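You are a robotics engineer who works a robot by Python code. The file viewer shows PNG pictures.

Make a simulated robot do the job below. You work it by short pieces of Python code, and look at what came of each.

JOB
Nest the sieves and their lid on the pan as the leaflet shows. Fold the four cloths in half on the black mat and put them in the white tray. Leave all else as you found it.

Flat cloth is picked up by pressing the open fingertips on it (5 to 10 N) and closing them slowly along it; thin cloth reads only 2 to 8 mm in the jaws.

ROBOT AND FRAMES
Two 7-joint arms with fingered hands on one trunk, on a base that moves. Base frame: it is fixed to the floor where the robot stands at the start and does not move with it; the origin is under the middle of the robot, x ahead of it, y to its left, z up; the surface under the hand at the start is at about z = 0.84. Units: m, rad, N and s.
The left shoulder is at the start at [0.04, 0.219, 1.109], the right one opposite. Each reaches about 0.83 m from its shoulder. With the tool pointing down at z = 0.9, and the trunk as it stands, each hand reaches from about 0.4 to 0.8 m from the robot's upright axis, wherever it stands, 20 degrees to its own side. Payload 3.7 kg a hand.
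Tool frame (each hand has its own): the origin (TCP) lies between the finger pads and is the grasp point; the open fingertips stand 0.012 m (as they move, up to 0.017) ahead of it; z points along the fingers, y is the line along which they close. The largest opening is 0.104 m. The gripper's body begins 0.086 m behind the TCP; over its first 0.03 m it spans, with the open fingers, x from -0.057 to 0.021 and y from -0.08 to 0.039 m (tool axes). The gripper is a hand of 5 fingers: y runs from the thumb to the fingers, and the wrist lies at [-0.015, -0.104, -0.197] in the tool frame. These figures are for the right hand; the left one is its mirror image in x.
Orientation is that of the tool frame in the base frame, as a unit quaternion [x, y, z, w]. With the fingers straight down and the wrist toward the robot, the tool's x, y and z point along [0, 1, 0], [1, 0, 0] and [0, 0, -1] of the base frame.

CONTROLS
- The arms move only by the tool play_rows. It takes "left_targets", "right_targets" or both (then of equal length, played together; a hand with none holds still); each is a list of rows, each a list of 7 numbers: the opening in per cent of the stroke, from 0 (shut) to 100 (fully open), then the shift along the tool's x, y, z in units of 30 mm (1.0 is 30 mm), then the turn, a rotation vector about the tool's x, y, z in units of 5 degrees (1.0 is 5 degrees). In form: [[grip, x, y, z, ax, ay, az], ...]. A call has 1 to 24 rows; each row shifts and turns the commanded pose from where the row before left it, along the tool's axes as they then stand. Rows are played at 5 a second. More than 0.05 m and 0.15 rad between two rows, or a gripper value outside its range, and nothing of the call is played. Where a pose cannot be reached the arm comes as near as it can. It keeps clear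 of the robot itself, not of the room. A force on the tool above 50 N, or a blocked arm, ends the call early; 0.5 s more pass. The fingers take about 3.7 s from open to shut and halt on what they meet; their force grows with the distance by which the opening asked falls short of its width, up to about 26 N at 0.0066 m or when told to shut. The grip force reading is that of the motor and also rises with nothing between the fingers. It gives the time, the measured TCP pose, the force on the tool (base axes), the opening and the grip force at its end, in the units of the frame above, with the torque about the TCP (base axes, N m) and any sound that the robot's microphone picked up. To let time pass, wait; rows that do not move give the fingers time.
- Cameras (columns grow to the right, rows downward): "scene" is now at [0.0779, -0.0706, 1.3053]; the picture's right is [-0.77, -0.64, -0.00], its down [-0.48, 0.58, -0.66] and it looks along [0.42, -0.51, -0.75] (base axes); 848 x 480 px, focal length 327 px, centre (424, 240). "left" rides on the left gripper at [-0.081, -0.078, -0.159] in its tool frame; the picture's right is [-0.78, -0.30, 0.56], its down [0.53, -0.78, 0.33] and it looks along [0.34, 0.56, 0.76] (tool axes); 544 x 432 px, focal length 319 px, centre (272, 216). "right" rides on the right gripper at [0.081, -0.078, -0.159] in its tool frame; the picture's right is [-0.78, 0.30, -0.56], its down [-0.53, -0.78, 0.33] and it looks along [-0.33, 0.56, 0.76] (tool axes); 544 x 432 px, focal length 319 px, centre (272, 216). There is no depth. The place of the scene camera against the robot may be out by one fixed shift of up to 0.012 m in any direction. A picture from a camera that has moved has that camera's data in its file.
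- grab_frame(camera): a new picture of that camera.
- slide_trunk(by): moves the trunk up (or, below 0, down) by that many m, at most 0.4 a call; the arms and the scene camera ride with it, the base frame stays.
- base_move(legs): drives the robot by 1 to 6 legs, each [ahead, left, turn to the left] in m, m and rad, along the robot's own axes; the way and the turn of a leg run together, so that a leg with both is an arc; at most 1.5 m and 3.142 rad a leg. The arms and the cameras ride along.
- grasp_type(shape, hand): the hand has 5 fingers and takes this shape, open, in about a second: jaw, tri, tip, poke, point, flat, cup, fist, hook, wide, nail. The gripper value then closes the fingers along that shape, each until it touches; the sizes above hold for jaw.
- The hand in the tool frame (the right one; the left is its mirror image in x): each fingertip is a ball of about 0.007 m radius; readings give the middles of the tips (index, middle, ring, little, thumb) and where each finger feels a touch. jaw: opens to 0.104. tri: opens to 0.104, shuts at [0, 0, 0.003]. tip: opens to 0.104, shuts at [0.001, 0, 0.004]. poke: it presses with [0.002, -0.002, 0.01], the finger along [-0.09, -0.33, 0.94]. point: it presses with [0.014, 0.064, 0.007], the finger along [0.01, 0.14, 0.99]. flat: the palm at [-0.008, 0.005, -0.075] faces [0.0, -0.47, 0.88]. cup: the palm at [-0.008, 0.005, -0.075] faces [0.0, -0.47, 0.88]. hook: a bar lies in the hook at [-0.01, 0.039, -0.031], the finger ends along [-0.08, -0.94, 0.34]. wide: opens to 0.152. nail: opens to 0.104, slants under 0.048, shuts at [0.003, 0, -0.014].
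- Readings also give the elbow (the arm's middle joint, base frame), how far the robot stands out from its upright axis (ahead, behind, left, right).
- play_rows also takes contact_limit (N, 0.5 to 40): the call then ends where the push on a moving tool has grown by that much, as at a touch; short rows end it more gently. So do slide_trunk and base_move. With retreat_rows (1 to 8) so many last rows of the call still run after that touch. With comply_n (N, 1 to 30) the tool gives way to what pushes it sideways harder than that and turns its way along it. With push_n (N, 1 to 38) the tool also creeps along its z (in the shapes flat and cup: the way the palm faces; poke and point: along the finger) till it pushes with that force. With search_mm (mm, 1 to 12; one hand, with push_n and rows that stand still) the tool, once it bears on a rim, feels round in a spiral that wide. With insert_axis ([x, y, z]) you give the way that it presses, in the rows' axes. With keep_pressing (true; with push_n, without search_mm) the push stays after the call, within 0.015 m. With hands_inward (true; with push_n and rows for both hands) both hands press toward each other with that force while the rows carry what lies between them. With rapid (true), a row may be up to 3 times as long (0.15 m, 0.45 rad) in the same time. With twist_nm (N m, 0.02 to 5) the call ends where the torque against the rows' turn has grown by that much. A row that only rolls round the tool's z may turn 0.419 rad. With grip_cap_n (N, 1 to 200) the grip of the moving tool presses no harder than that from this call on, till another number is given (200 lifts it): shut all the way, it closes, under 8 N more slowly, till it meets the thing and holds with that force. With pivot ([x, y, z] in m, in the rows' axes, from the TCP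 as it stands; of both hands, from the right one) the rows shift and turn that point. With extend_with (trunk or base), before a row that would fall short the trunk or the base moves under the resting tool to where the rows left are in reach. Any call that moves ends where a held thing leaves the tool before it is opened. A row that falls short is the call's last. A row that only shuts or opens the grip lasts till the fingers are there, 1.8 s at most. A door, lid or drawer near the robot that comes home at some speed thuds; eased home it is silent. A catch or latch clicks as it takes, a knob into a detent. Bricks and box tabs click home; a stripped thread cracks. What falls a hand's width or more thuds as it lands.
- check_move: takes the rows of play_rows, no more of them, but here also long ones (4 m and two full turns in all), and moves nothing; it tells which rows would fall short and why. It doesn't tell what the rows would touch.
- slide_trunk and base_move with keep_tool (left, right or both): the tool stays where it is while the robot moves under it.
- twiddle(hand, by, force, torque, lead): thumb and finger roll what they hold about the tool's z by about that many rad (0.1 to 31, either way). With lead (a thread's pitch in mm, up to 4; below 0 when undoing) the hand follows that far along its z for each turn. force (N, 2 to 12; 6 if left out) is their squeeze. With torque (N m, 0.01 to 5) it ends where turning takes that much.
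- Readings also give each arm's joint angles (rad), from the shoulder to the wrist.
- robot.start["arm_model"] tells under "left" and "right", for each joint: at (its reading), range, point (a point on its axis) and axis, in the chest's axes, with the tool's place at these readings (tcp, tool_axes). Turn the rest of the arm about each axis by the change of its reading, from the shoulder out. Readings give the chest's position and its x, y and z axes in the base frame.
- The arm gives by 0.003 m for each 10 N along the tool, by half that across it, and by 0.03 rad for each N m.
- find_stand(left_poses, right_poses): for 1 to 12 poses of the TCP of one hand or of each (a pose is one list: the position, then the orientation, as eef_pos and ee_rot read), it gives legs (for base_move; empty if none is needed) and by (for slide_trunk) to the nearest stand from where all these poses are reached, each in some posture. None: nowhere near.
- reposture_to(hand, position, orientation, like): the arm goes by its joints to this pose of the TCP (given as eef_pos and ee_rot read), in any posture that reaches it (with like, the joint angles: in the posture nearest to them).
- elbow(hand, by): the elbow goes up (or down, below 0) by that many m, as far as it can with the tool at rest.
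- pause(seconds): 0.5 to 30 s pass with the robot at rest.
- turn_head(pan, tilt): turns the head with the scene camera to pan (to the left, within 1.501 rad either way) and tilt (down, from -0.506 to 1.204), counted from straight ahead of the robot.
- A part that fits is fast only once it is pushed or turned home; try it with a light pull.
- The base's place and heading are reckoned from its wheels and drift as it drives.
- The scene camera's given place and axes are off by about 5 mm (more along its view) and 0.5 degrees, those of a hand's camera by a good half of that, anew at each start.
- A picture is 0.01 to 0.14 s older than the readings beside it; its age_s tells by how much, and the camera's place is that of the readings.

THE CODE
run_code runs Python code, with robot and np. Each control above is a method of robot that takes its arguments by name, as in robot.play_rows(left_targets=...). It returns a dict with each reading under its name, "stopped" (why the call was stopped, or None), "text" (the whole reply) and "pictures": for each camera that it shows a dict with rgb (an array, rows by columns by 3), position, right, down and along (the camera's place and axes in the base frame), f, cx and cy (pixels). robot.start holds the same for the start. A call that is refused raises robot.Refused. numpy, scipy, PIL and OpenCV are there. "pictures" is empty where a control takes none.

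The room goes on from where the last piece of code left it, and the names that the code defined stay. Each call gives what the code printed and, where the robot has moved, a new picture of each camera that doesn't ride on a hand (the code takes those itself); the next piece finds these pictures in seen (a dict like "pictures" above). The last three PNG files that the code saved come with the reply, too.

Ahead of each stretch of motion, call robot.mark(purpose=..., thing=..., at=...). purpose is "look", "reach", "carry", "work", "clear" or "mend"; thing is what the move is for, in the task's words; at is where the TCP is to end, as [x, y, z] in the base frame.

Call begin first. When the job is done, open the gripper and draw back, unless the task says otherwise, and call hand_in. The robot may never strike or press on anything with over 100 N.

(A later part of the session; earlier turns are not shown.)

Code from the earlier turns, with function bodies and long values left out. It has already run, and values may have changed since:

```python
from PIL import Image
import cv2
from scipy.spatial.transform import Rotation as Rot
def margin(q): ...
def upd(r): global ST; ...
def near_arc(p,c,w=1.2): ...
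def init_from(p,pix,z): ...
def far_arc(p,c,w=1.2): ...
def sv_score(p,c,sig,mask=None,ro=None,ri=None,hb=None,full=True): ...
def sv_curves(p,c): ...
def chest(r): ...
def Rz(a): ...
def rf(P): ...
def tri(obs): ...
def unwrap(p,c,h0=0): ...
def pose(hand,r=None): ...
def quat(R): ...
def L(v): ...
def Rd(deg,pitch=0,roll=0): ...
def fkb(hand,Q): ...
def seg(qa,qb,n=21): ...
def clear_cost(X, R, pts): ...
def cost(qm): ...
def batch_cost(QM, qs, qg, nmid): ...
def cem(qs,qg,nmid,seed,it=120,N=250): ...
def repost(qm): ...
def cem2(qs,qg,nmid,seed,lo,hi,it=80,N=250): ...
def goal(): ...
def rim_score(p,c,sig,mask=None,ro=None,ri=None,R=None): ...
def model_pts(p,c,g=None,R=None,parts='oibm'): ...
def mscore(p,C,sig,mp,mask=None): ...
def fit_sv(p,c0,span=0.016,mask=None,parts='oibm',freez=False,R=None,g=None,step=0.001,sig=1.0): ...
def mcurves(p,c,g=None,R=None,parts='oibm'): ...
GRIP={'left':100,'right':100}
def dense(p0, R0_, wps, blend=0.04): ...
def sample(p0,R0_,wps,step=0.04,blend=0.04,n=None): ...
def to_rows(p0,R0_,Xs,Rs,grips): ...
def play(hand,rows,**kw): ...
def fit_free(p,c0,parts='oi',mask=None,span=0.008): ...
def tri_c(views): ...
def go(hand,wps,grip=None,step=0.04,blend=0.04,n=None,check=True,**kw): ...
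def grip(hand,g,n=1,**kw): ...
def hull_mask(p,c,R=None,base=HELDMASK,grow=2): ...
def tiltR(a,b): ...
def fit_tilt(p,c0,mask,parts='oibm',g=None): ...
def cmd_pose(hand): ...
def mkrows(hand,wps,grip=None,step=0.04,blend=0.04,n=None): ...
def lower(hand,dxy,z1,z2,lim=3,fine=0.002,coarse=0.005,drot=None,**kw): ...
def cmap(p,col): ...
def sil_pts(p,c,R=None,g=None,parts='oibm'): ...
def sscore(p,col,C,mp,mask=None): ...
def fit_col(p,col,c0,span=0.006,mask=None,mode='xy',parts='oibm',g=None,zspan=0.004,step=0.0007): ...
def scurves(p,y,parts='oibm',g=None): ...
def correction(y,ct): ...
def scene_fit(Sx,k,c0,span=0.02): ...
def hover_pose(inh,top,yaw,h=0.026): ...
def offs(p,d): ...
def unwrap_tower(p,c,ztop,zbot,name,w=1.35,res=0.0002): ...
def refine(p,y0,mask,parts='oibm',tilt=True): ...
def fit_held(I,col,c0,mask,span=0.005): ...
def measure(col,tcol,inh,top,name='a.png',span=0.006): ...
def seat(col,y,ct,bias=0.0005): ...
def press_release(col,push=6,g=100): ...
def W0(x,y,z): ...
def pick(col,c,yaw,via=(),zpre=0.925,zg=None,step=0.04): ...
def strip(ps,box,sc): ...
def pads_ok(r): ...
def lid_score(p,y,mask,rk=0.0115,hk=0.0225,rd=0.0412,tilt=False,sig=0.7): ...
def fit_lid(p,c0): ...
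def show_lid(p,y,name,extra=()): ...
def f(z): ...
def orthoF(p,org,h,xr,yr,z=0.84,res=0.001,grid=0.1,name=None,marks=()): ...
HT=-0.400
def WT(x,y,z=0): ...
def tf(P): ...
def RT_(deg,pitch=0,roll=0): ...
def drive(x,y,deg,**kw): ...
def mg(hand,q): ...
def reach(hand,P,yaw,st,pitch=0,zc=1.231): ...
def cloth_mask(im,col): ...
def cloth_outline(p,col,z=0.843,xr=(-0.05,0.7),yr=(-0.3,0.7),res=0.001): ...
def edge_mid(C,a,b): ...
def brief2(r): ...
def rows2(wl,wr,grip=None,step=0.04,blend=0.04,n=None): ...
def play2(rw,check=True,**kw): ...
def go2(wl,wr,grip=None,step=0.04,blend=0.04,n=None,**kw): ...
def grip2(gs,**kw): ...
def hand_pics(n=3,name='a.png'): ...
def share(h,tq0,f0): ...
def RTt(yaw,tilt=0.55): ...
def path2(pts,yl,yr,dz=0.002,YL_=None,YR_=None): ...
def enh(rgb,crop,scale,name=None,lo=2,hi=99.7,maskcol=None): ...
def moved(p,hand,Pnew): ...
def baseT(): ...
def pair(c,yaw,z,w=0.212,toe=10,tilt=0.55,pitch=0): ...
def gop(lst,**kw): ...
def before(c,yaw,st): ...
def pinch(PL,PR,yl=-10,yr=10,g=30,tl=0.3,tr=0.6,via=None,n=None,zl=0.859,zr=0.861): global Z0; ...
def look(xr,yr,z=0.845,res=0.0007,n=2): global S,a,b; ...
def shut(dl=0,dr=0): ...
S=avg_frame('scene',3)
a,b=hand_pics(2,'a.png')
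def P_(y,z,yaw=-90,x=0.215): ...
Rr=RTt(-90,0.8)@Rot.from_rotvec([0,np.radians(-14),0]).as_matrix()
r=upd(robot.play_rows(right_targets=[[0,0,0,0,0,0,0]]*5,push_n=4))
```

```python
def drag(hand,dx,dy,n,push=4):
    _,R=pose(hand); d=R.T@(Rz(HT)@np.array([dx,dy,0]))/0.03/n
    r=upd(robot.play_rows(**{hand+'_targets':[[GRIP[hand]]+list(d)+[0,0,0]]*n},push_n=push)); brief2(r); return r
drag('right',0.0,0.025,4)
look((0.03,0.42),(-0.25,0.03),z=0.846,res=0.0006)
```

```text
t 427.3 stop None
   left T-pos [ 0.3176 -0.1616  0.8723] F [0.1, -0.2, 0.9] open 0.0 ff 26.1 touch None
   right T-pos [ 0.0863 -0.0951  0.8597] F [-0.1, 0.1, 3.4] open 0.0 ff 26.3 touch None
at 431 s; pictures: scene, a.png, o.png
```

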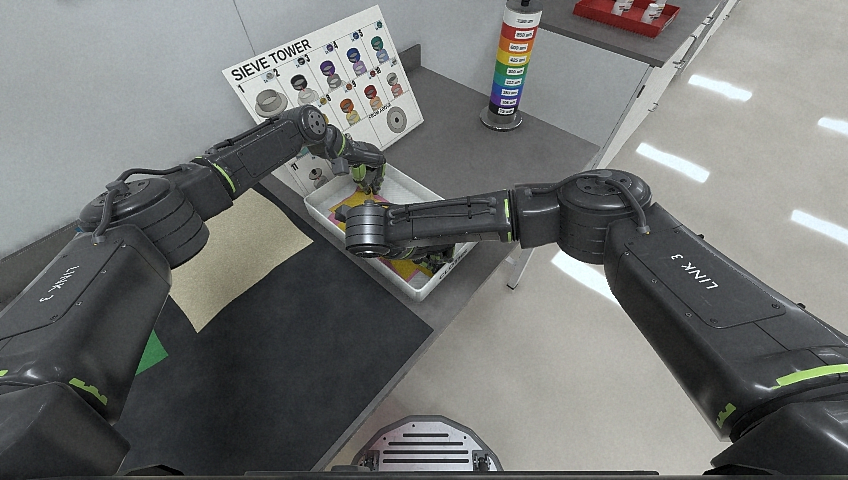

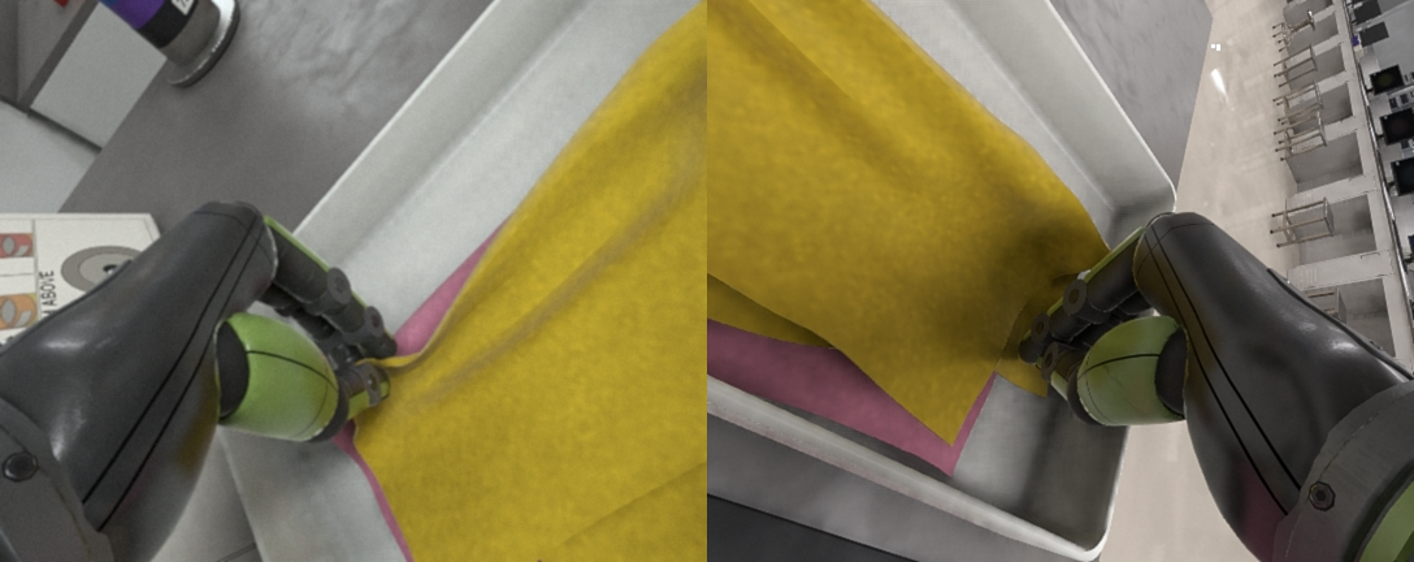

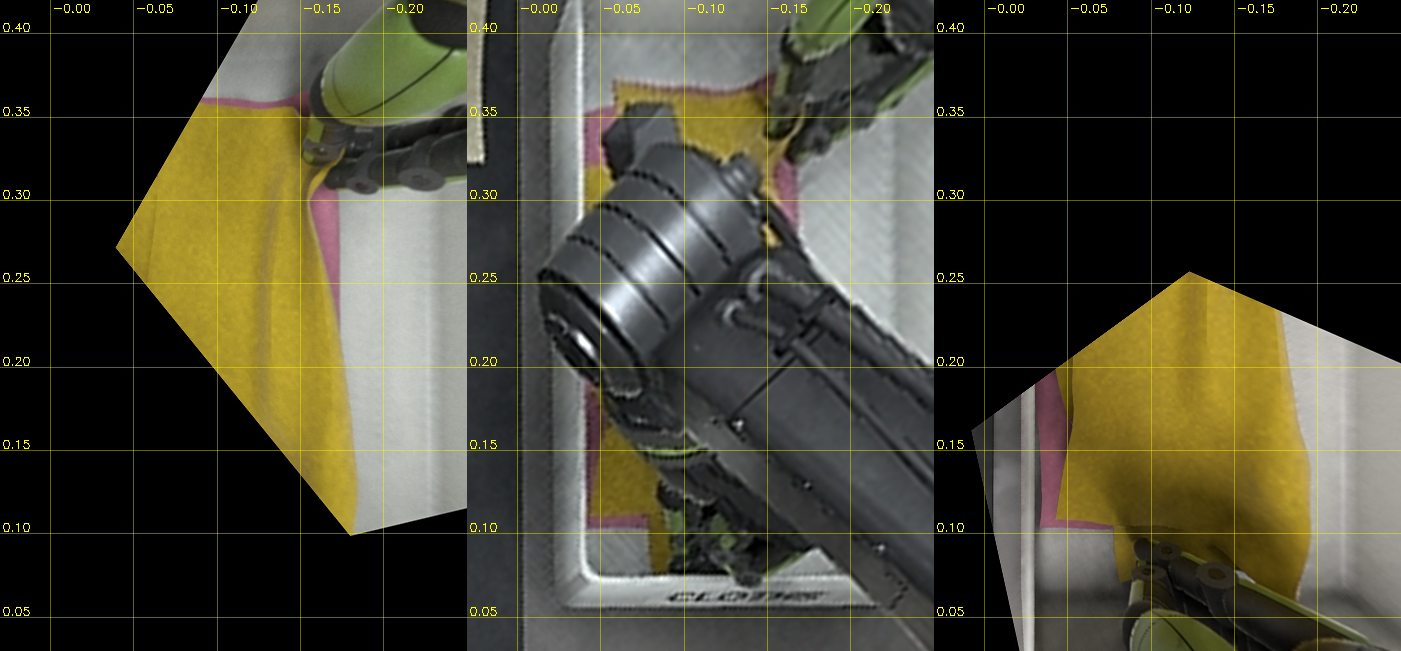

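```python
drag('right',0.007,0.028,5)
look((0.03,0.42),(-0.25,0.03),z=0.846,res=0.0006)
```

```text
t 434.1 stop None
   left T-pos [ 0.3175 -0.1615  0.8722] F [0.2, -0.2, 1.0] open 0.0 ff 26.0 touch None
   right T-pos [ 0.093  -0.0669  0.8595] F [-0.1, 0.1, 3.8] open 0.0 ff 25.8 touch None
at 437 s; pictures: scene, a.png, o.png
```

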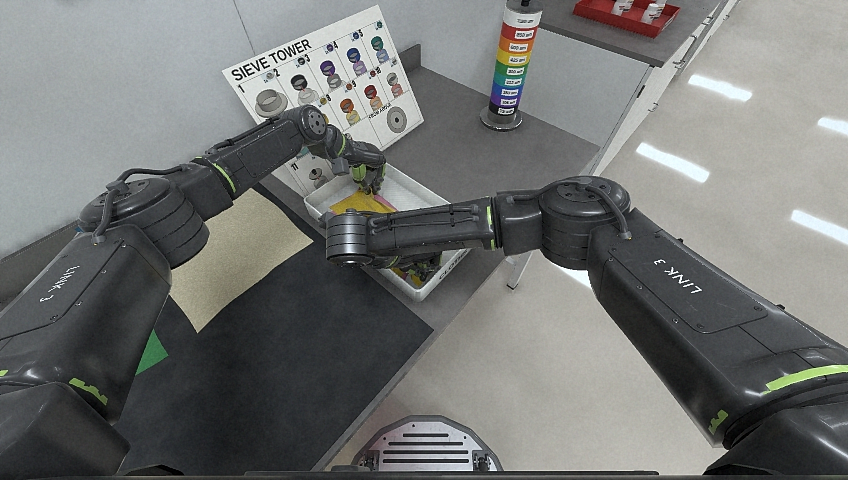

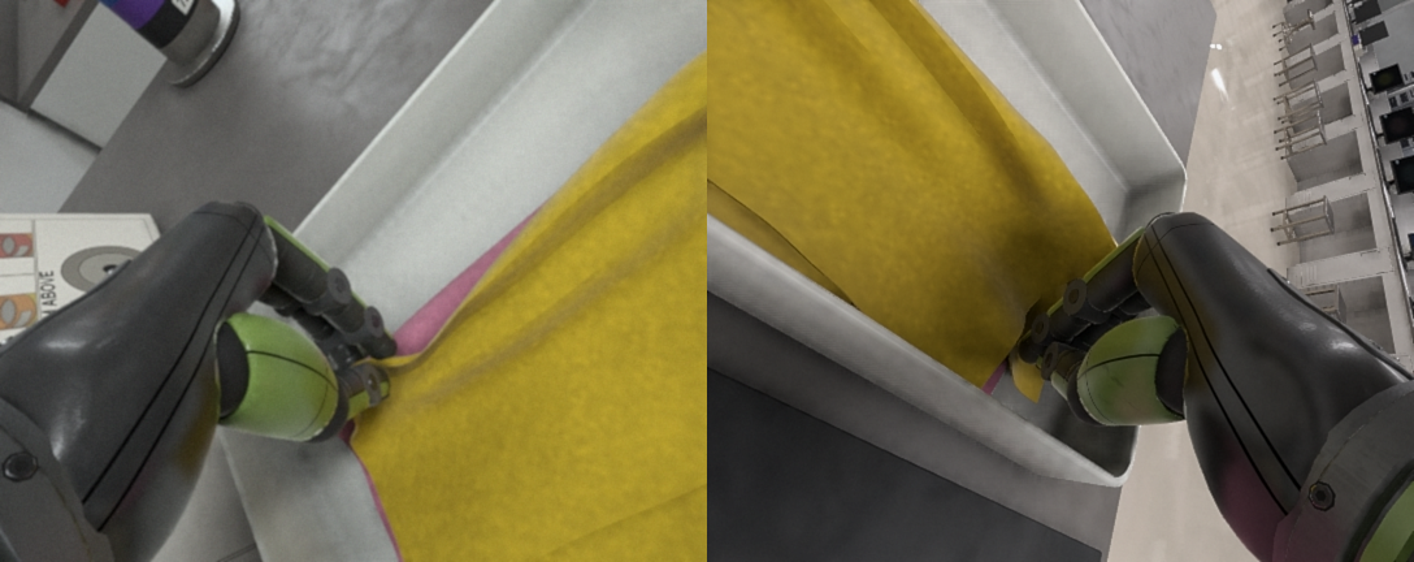

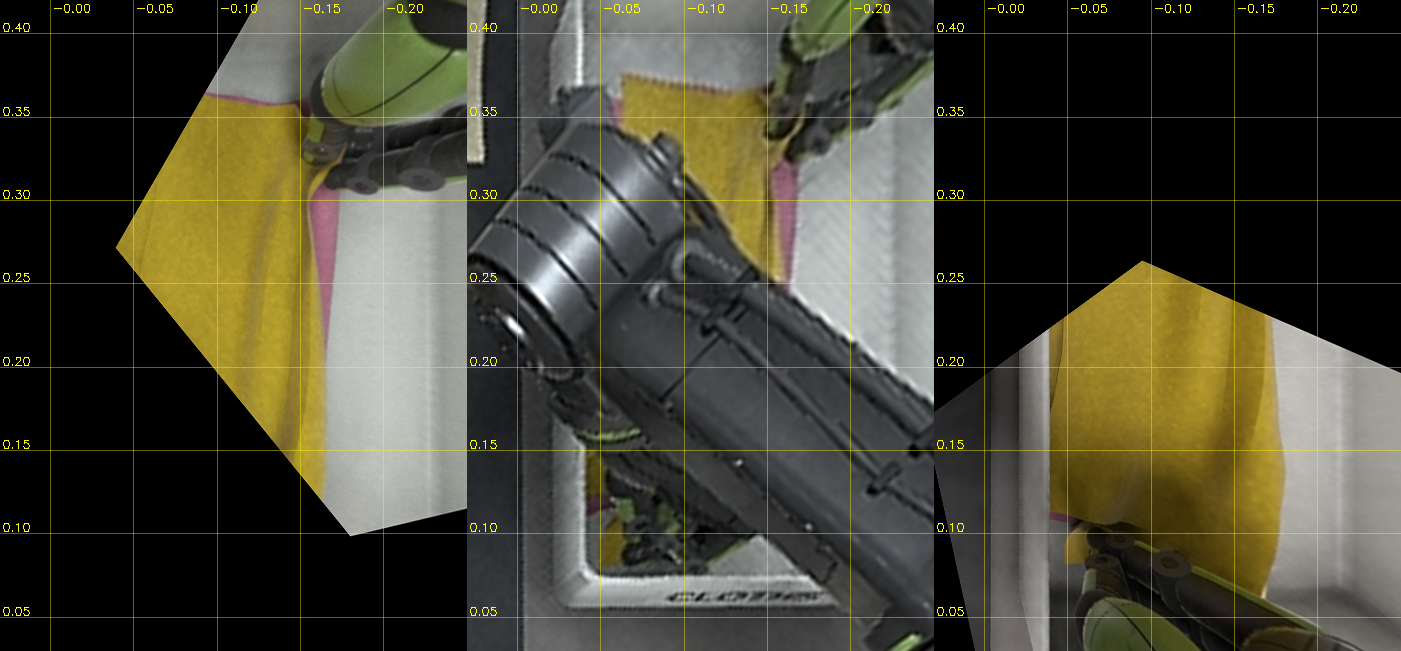

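```python
r=go('left',[(WT(0.313,-0.143,0.870),RTt(-105))],grip=0,n=3)
robot.mark(purpose='clear',thing='yellow cloth',at=L(WT(0.10,-0.08,0.93)))
r=go('left',[(WT(0.313,-0.146,0.872),RTt(-105))],grip=lambda f:32*f,n=5)
STB=np.array([-0.2,0.148,0.])
c,yaw=before((0.40,0.144),0,STB); print(c,yaw)
r=go2([(WT(0.31,-0.146,0.93),RTt(-103))],[(WT(0.097,-0.075,0.89),Rr),(WT(0.10,-0.10,0.94),RTt(-80))],grip=dict(left=36,right=lambda f:max(0,f-0.4)/0.6*20),n=6,blend=0.02)
look((0.03,0.42),(-0.25,0.03),z=0.85,res=0.0006)
```

```text
t 441.6 stop None | pos [0.3498, -0.3167, 0.87] F [0.1, -0.3, 0.9] T [0.06, -0.03, 0.0] open 0.0 ff 26.3
t 445.6 stop None | pos [0.3491, -0.3195, 0.8717] F [0.1, 0.0, 0.9] T [0.05, -0.04, -0.02] open 0.0322 ff 0.0
[ 0.19391014 -0.21231137] -48.24304635001531
t 449.5 stop None
   left T-pos [ 0.3104 -0.1456  0.9302] F [0.5, 0.2, 0.6] open 0.036 ff 0.0 touch None
   right T-pos [ 0.0999 -0.0996  0.9409] F [0.2, 1.2, 0.6] open 0.0186 ff 0.0 touch None
at 450 s; pictures: scene, a.png, o.png
```

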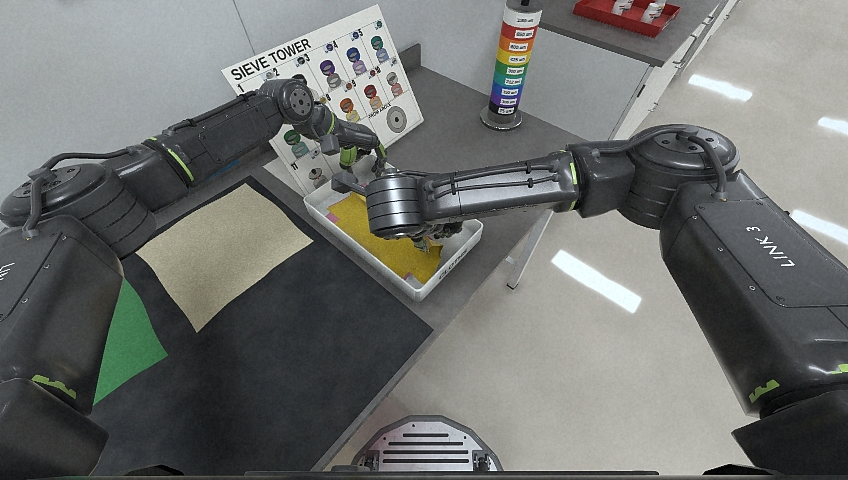

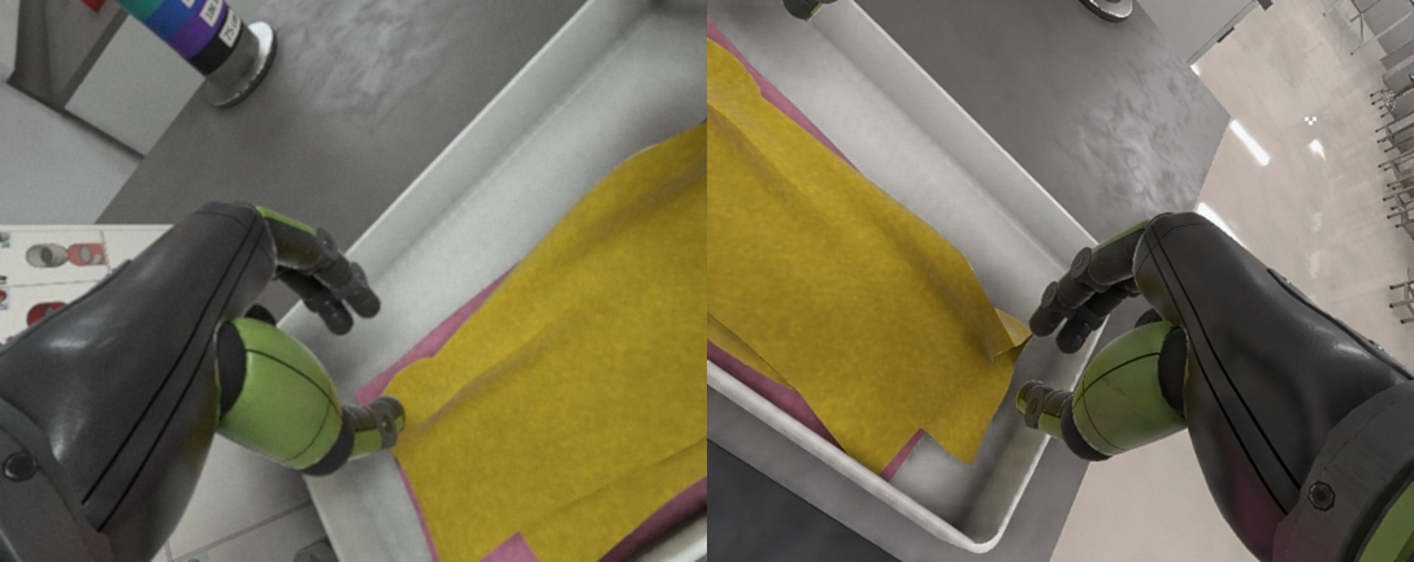

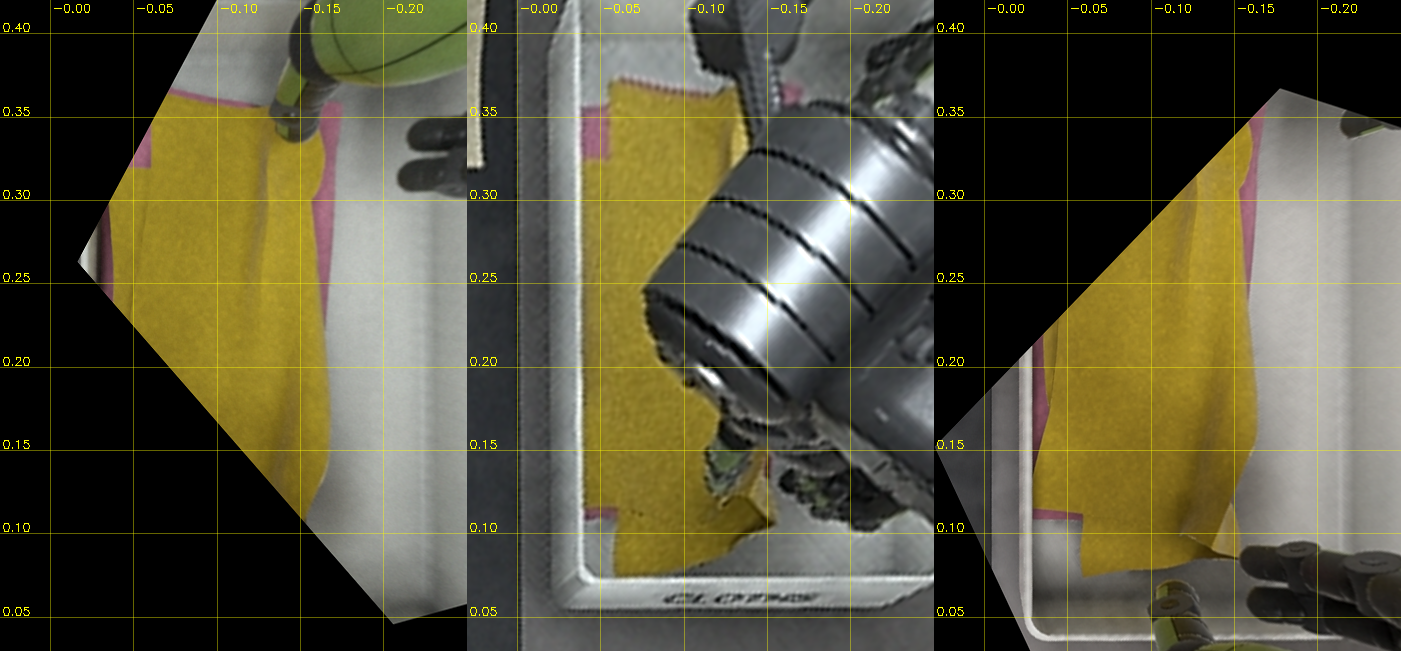

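```python
def Pp(x,y,z,yaw,pitch):
    Rp=Rot.from_rotvec(np.radians(-pitch)*(Rz(HT)@np.array([1.,0,0]))).as_matrix()
    return WT(x,y,z),Rp@RTt(yaw,0.5)
robot.mark(purpose='mend',thing='yellow cloth',at=L(WT(0.34,-0.052,0.86)))
r=go2([Pp(0.305,-0.075,0.925,-106,-20),Pp(0.303,-0.051,0.885,-106,-28)],[Pp(0.125,-0.06,0.93,-74,-22),Pp(0.131,-0.045,0.887,-74,-30)],grip=0,n=8,blend=0.015)
look((0.03,0.42),(-0.25,0.03),z=0.848,res=0.0006)
```

```text
t 451.6 stop None
   left T-pos [ 0.3031 -0.0503  0.8854] F [0.4, 0.4, 1.5] open 0.0 ff 2.9 touch None
   right T-pos [ 0.131  -0.0449  0.8872] F [0.5, 0.9, 0.4] open 0.0 ff 3.1 touch None
at 452 s; pictures: scene, a.png, o.png
```

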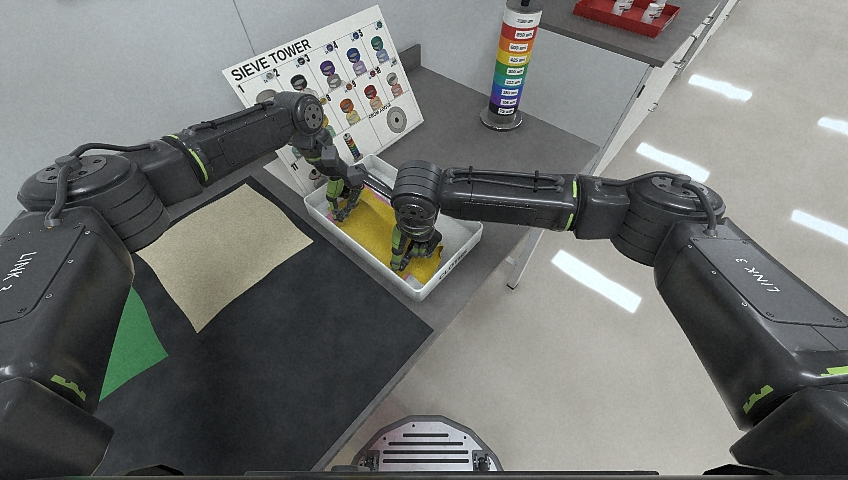

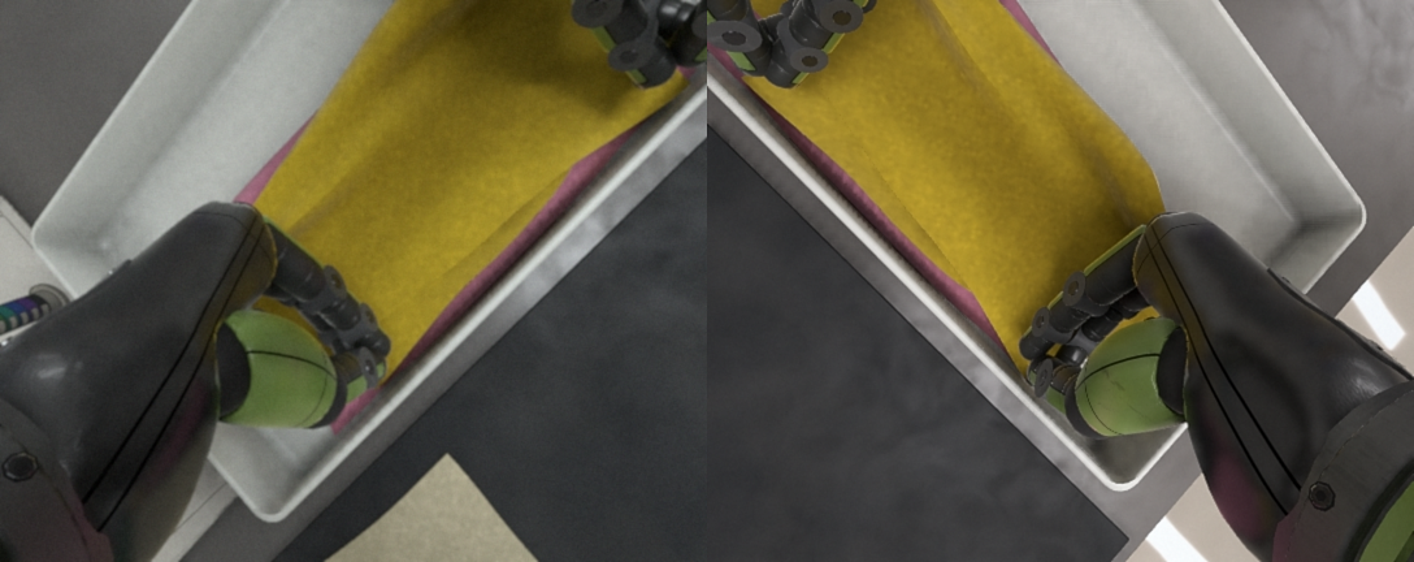

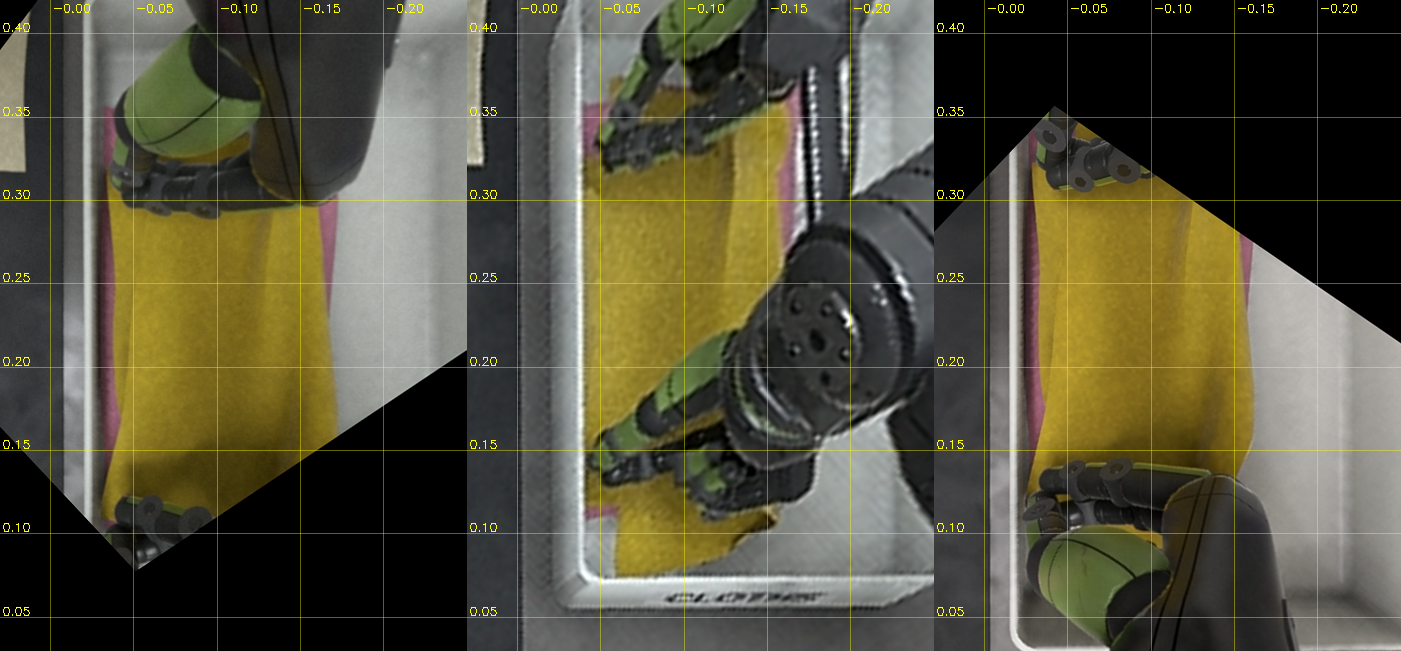

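```python
r=go2([Pp(0.304,-0.049,0.8615,-106,-28)],[Pp(0.129,-0.044,0.864,-74,-30)],grip=0,n=4,contact_limit=3)
r=upd(robot.play_rows(right_targets=[[0,0,0,0,0,0,0]]*5,push_n=6,keep_pressing=True)); brief2(r)
r=upd(robot.play_rows(left_targets=[[0,0,0,0,0,0,0]]*5,push_n=3)); brief2(r)
look((0.03,0.42),(-0.25,0.03),z=0.848,res=0.0006)
```

```text
t 453.1 stop None
   left T-pos [ 0.3047 -0.0493  0.8621] F [0.4, 0.0, 1.3] open 0.0 ff 2.8 touch None
   right T-pos [ 0.1296 -0.0445  0.8641] F [0.5, 1.1, 0.6] open 0.0 ff 26.6 touch None
t 454.3 stop None
   left T-pos [ 0.3043 -0.0493  0.8622] F [0.4, 0.0, 1.2] open 0.0 ff 3.1 touch None
   right T-pos [ 0.1295 -0.0414  0.8592] F [0.0, -0.3, 6.8] open 0.0 ff 25.8 touch None
t 456.0 stop None
   left T-pos [ 0.3039 -0.0475  0.8598] F [0.5, 0.1, 1.1] open 0.0 ff 26.7 touch None
   right T-pos [ 0.1302 -0.041   0.8591] F [0.3, -0.4, 6.7] open 0.0 ff 25.9 touch None
at 456 s; pictures: scene, a.png, o.png
```

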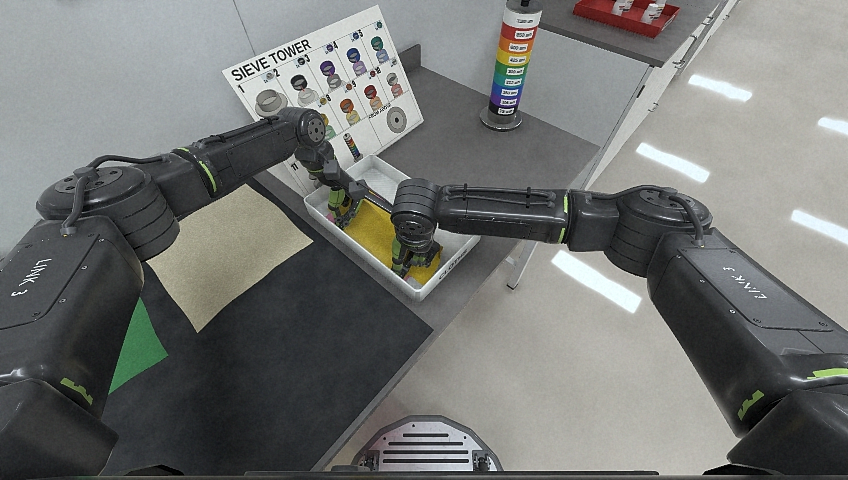

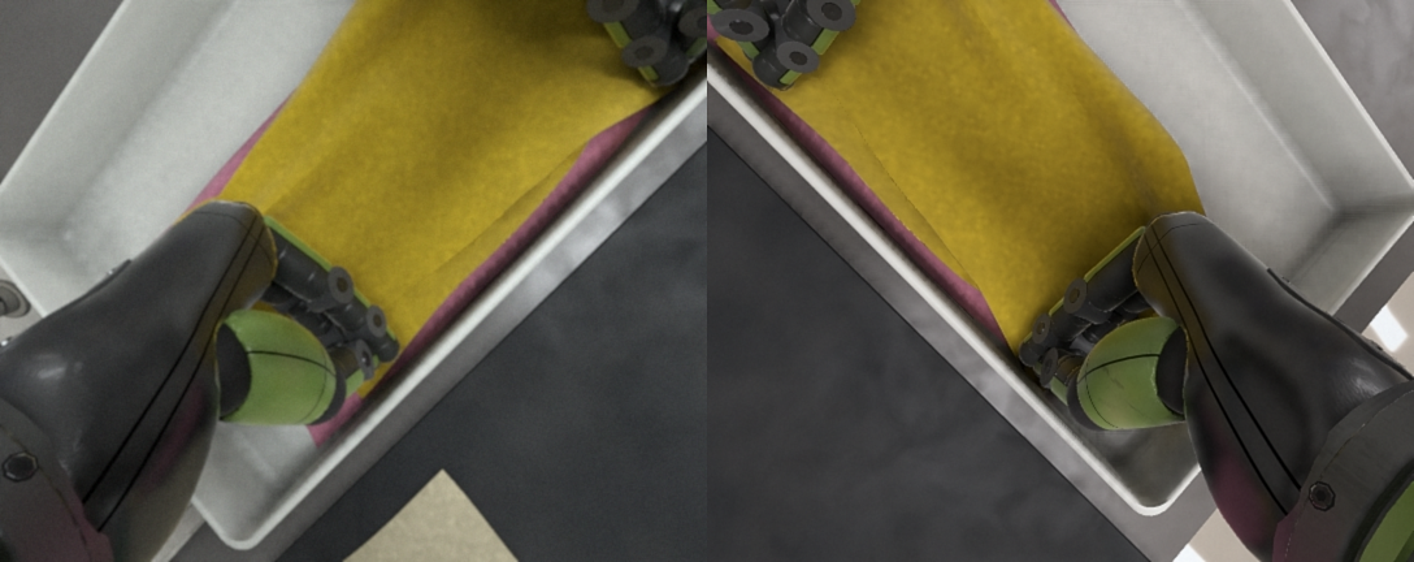

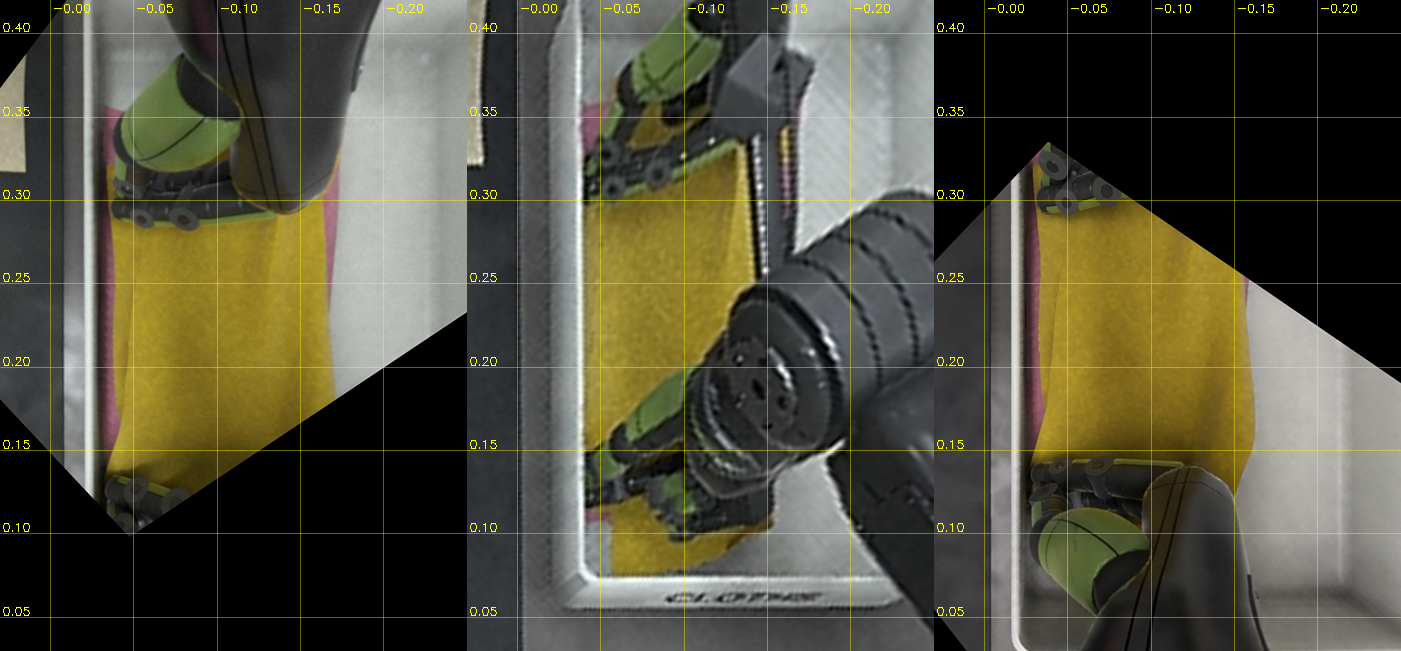

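```python
_,R=pose('left'); d=R.T@(Rz(HT)@np.array([0.02,-0.002,0]))/0.03/5
r=upd(robot.play_rows(left_targets=[[0,0,0,0,0,0,0]]*4+[[0]+list(d)+[0,0,0]]*5,push_n=3.5)); brief2(r)
look((0.03,0.42),(-0.25,0.03),z=0.848,res=0.0006)
```

```text
t 458.2 stop None
   left T-pos [ 0.3241 -0.0481  0.8564] F [-0.5, 0.7, 3.5] open 0.0 ff 25.9 touch None
   right T-pos [ 0.1302 -0.0409  0.8592] F [0.6, -0.5, 6.4] open 0.0 ff 26.2 touch None
at 458 s; pictures: scene, a.png, o.png
```

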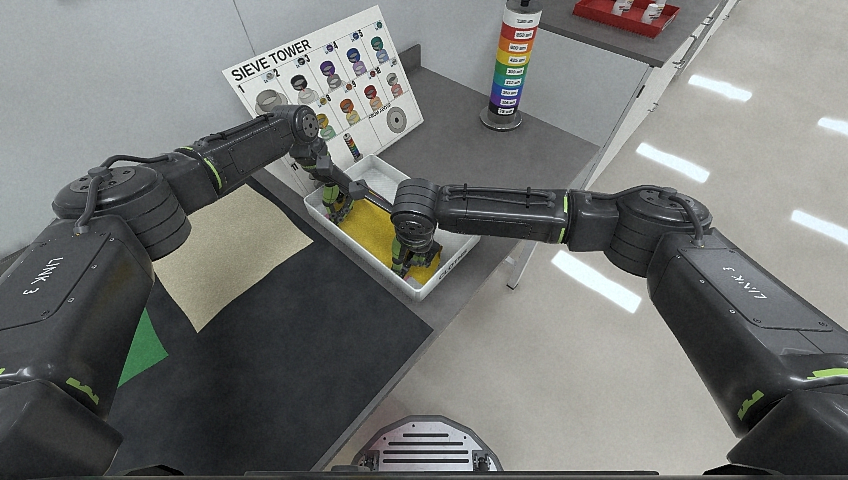

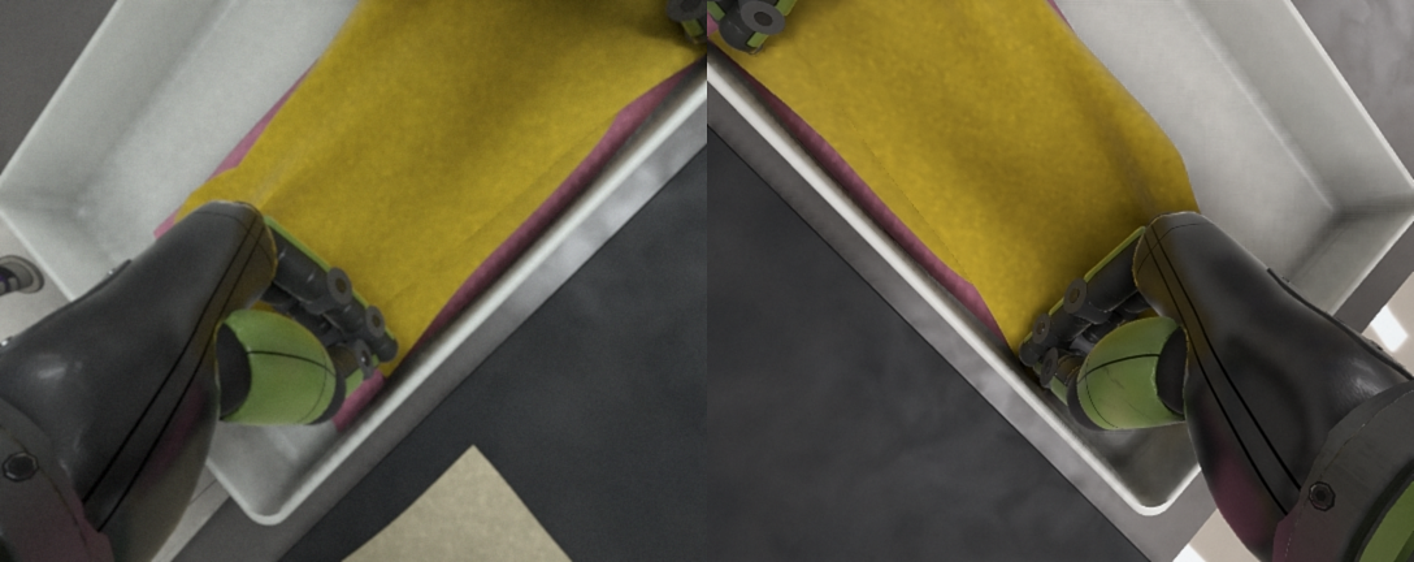

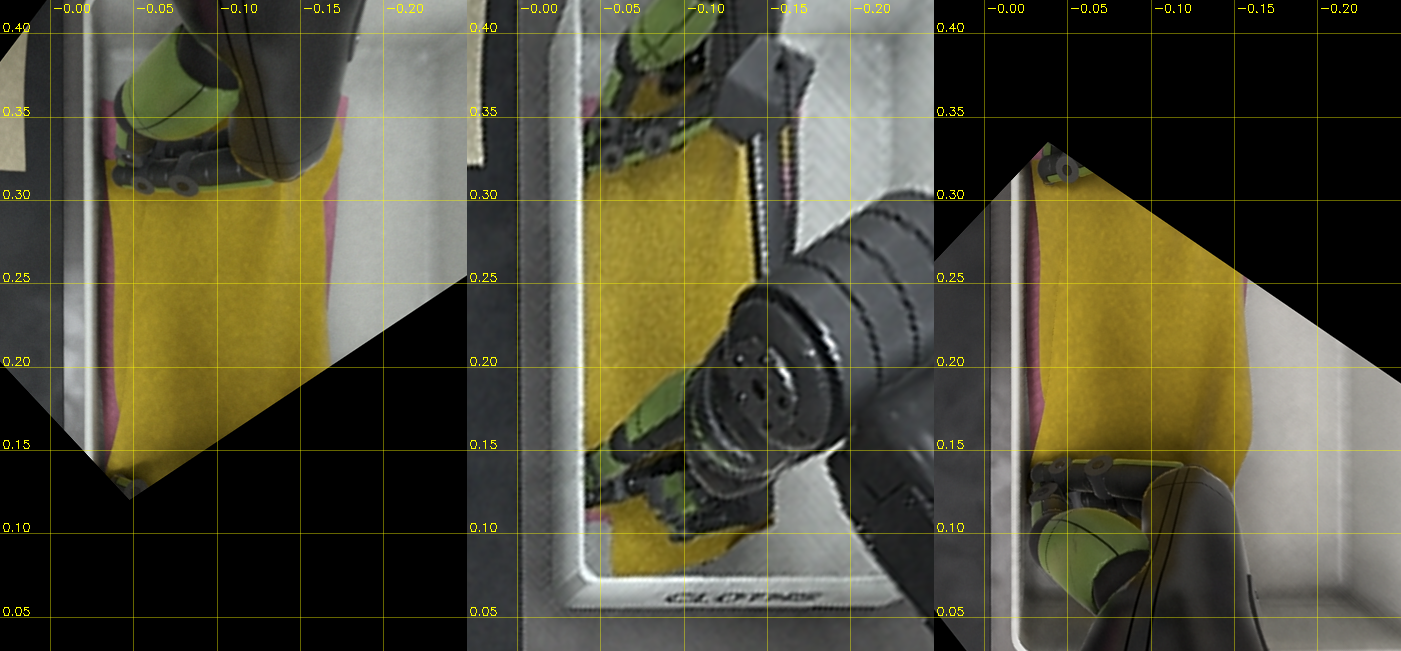

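```python
r=go2([Pp(0.322,-0.05,0.863,-106,-28),Pp(0.302,-0.05,0.863,-106,-28),Pp(0.302,-0.0485,0.8575,-106,-28)],[Pp(0.129,-0.043,0.865,-74,-30),Pp(0.121,-0.042,0.865,-74,-30),Pp(0.121,-0.0405,0.860,-74,-30)],grip=0,n=6,blend=0.003)
r=upd(robot.play_rows(right_targets=[[0,0,0,0,0,0,0]]*4,push_n=7,keep_pressing=True))
r=upd(robot.play_rows(left_targets=[[0,0,0,0,0,0,0]]*4,push_n=3.5)); brief2(r)
_,R=pose('left'); d=R.T@(Rz(HT)@np.array([0.014,-0.001,0]))/0.03/4
r=upd(robot.play_rows(left_targets=[[0]+list(d)+[0,0,0]]*4,push_n=3.5)); brief2(r)
look((0.03,0.42),(-0.25,0.03),z=0.848,res=0.0006)
```

```text
t 459.9 stop None
   left T-pos [ 0.3019 -0.0481  0.8575] F [0.9, -0.3, 2.1] open 0.0 ff 26.2 touch None
   right T-pos [ 0.1211 -0.0401  0.8604] F [0.5, 1.3, 1.9] open 0.0 ff 25.9 touch None
t 462.2 stop None
   left T-pos [ 0.3019 -0.0477  0.8571] F [0.4, -0.6, 3.6] open 0.0 ff 25.5 touch None
   right T-pos [ 0.1218 -0.0388  0.8586] F [-0.6, -0.3, 7.0] open 0.0 ff 25.9 touch None
t 463.6 stop None
   left T-pos [ 0.3153 -0.0487  0.8567] F [-1.0, 0.3, 3.9] open 0.0 ff 26.1 touch None
   right T-pos [ 0.1225 -0.0383  0.8584] F [0.4, 0.4, 7.7] open 0.0 ff 26.5 touch None
at 467 s; pictures: scene, a.png, o.png
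```

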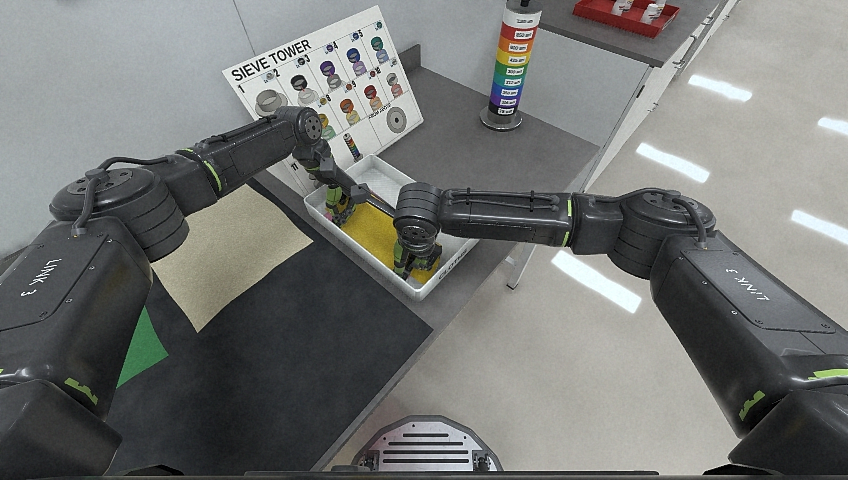

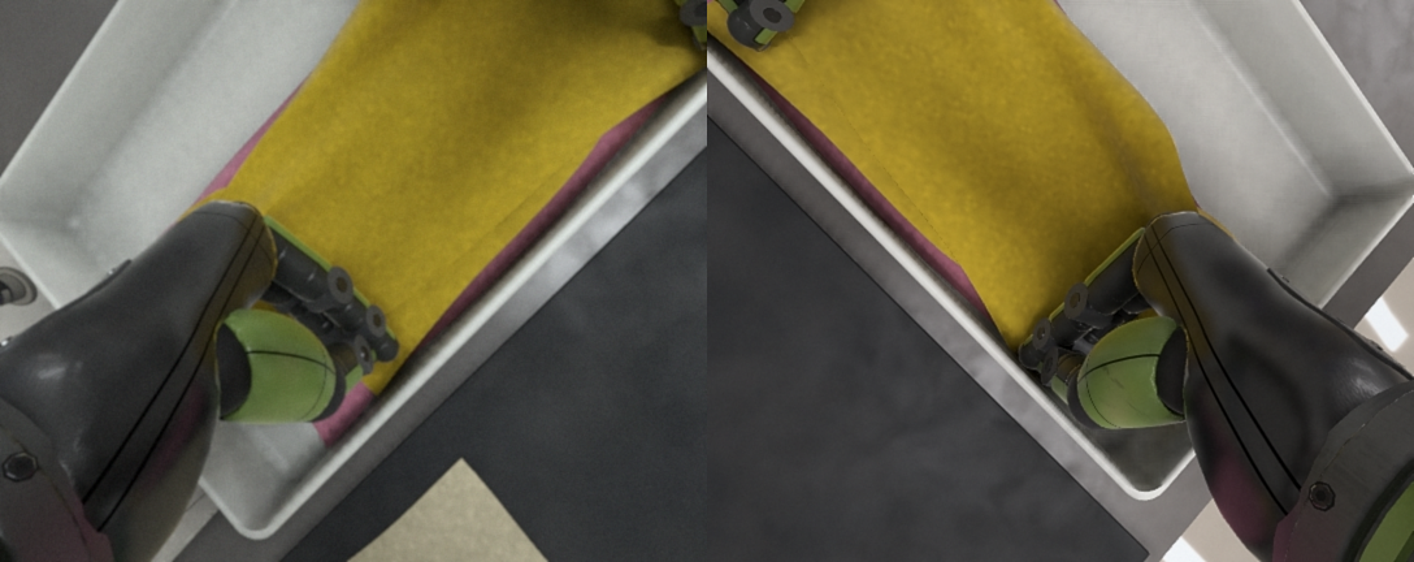

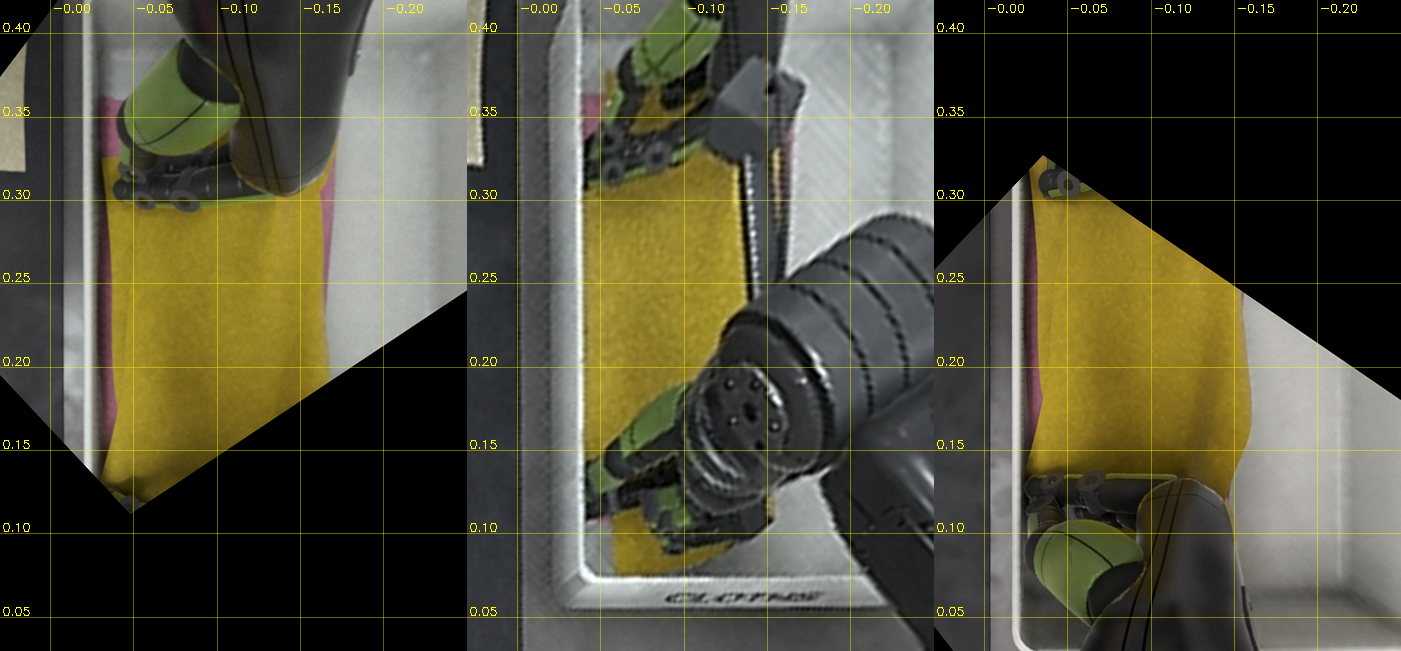

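```python
r=upd(robot.play_rows(left_targets=[[0,0,0,0,0,0,0]]*2,push_n=6,keep_pressing=True))
robot.mark(purpose='mend',thing='yellow cloth',at=L(WT(0.098,-0.14,0.868)))
r=go('right',[Pp(0.12,-0.052,0.89,-74,-28),(WT(0.10,-0.135,0.915),RTt(-80,0.5))],grip=lambda f:max(0,f-0.3)/0.7*44,n=8,blend=0.02)
look((0.03,0.42),(-0.25,0.03),z=0.85,res=0.0006,n=3)
Image.fromarray(np.hstack([b['rgb'][170:400,130:360],cv2.resize(S['rgb'][225:295,395:465],(230,230),interpolation=cv2.INTER_CUBIC)])).resize((1610,805),Image.BICUBIC).save('b.png')
```

```text
t 473.0 stop None | pos [0.1565, -0.227, 0.9159] F [0.4, 1.3, 0.6] T [-0.13, 0.06, -0.02] open 0.042 ff 0.0
at 477 s; pictures: scene, a.png, o.png, b.png
```

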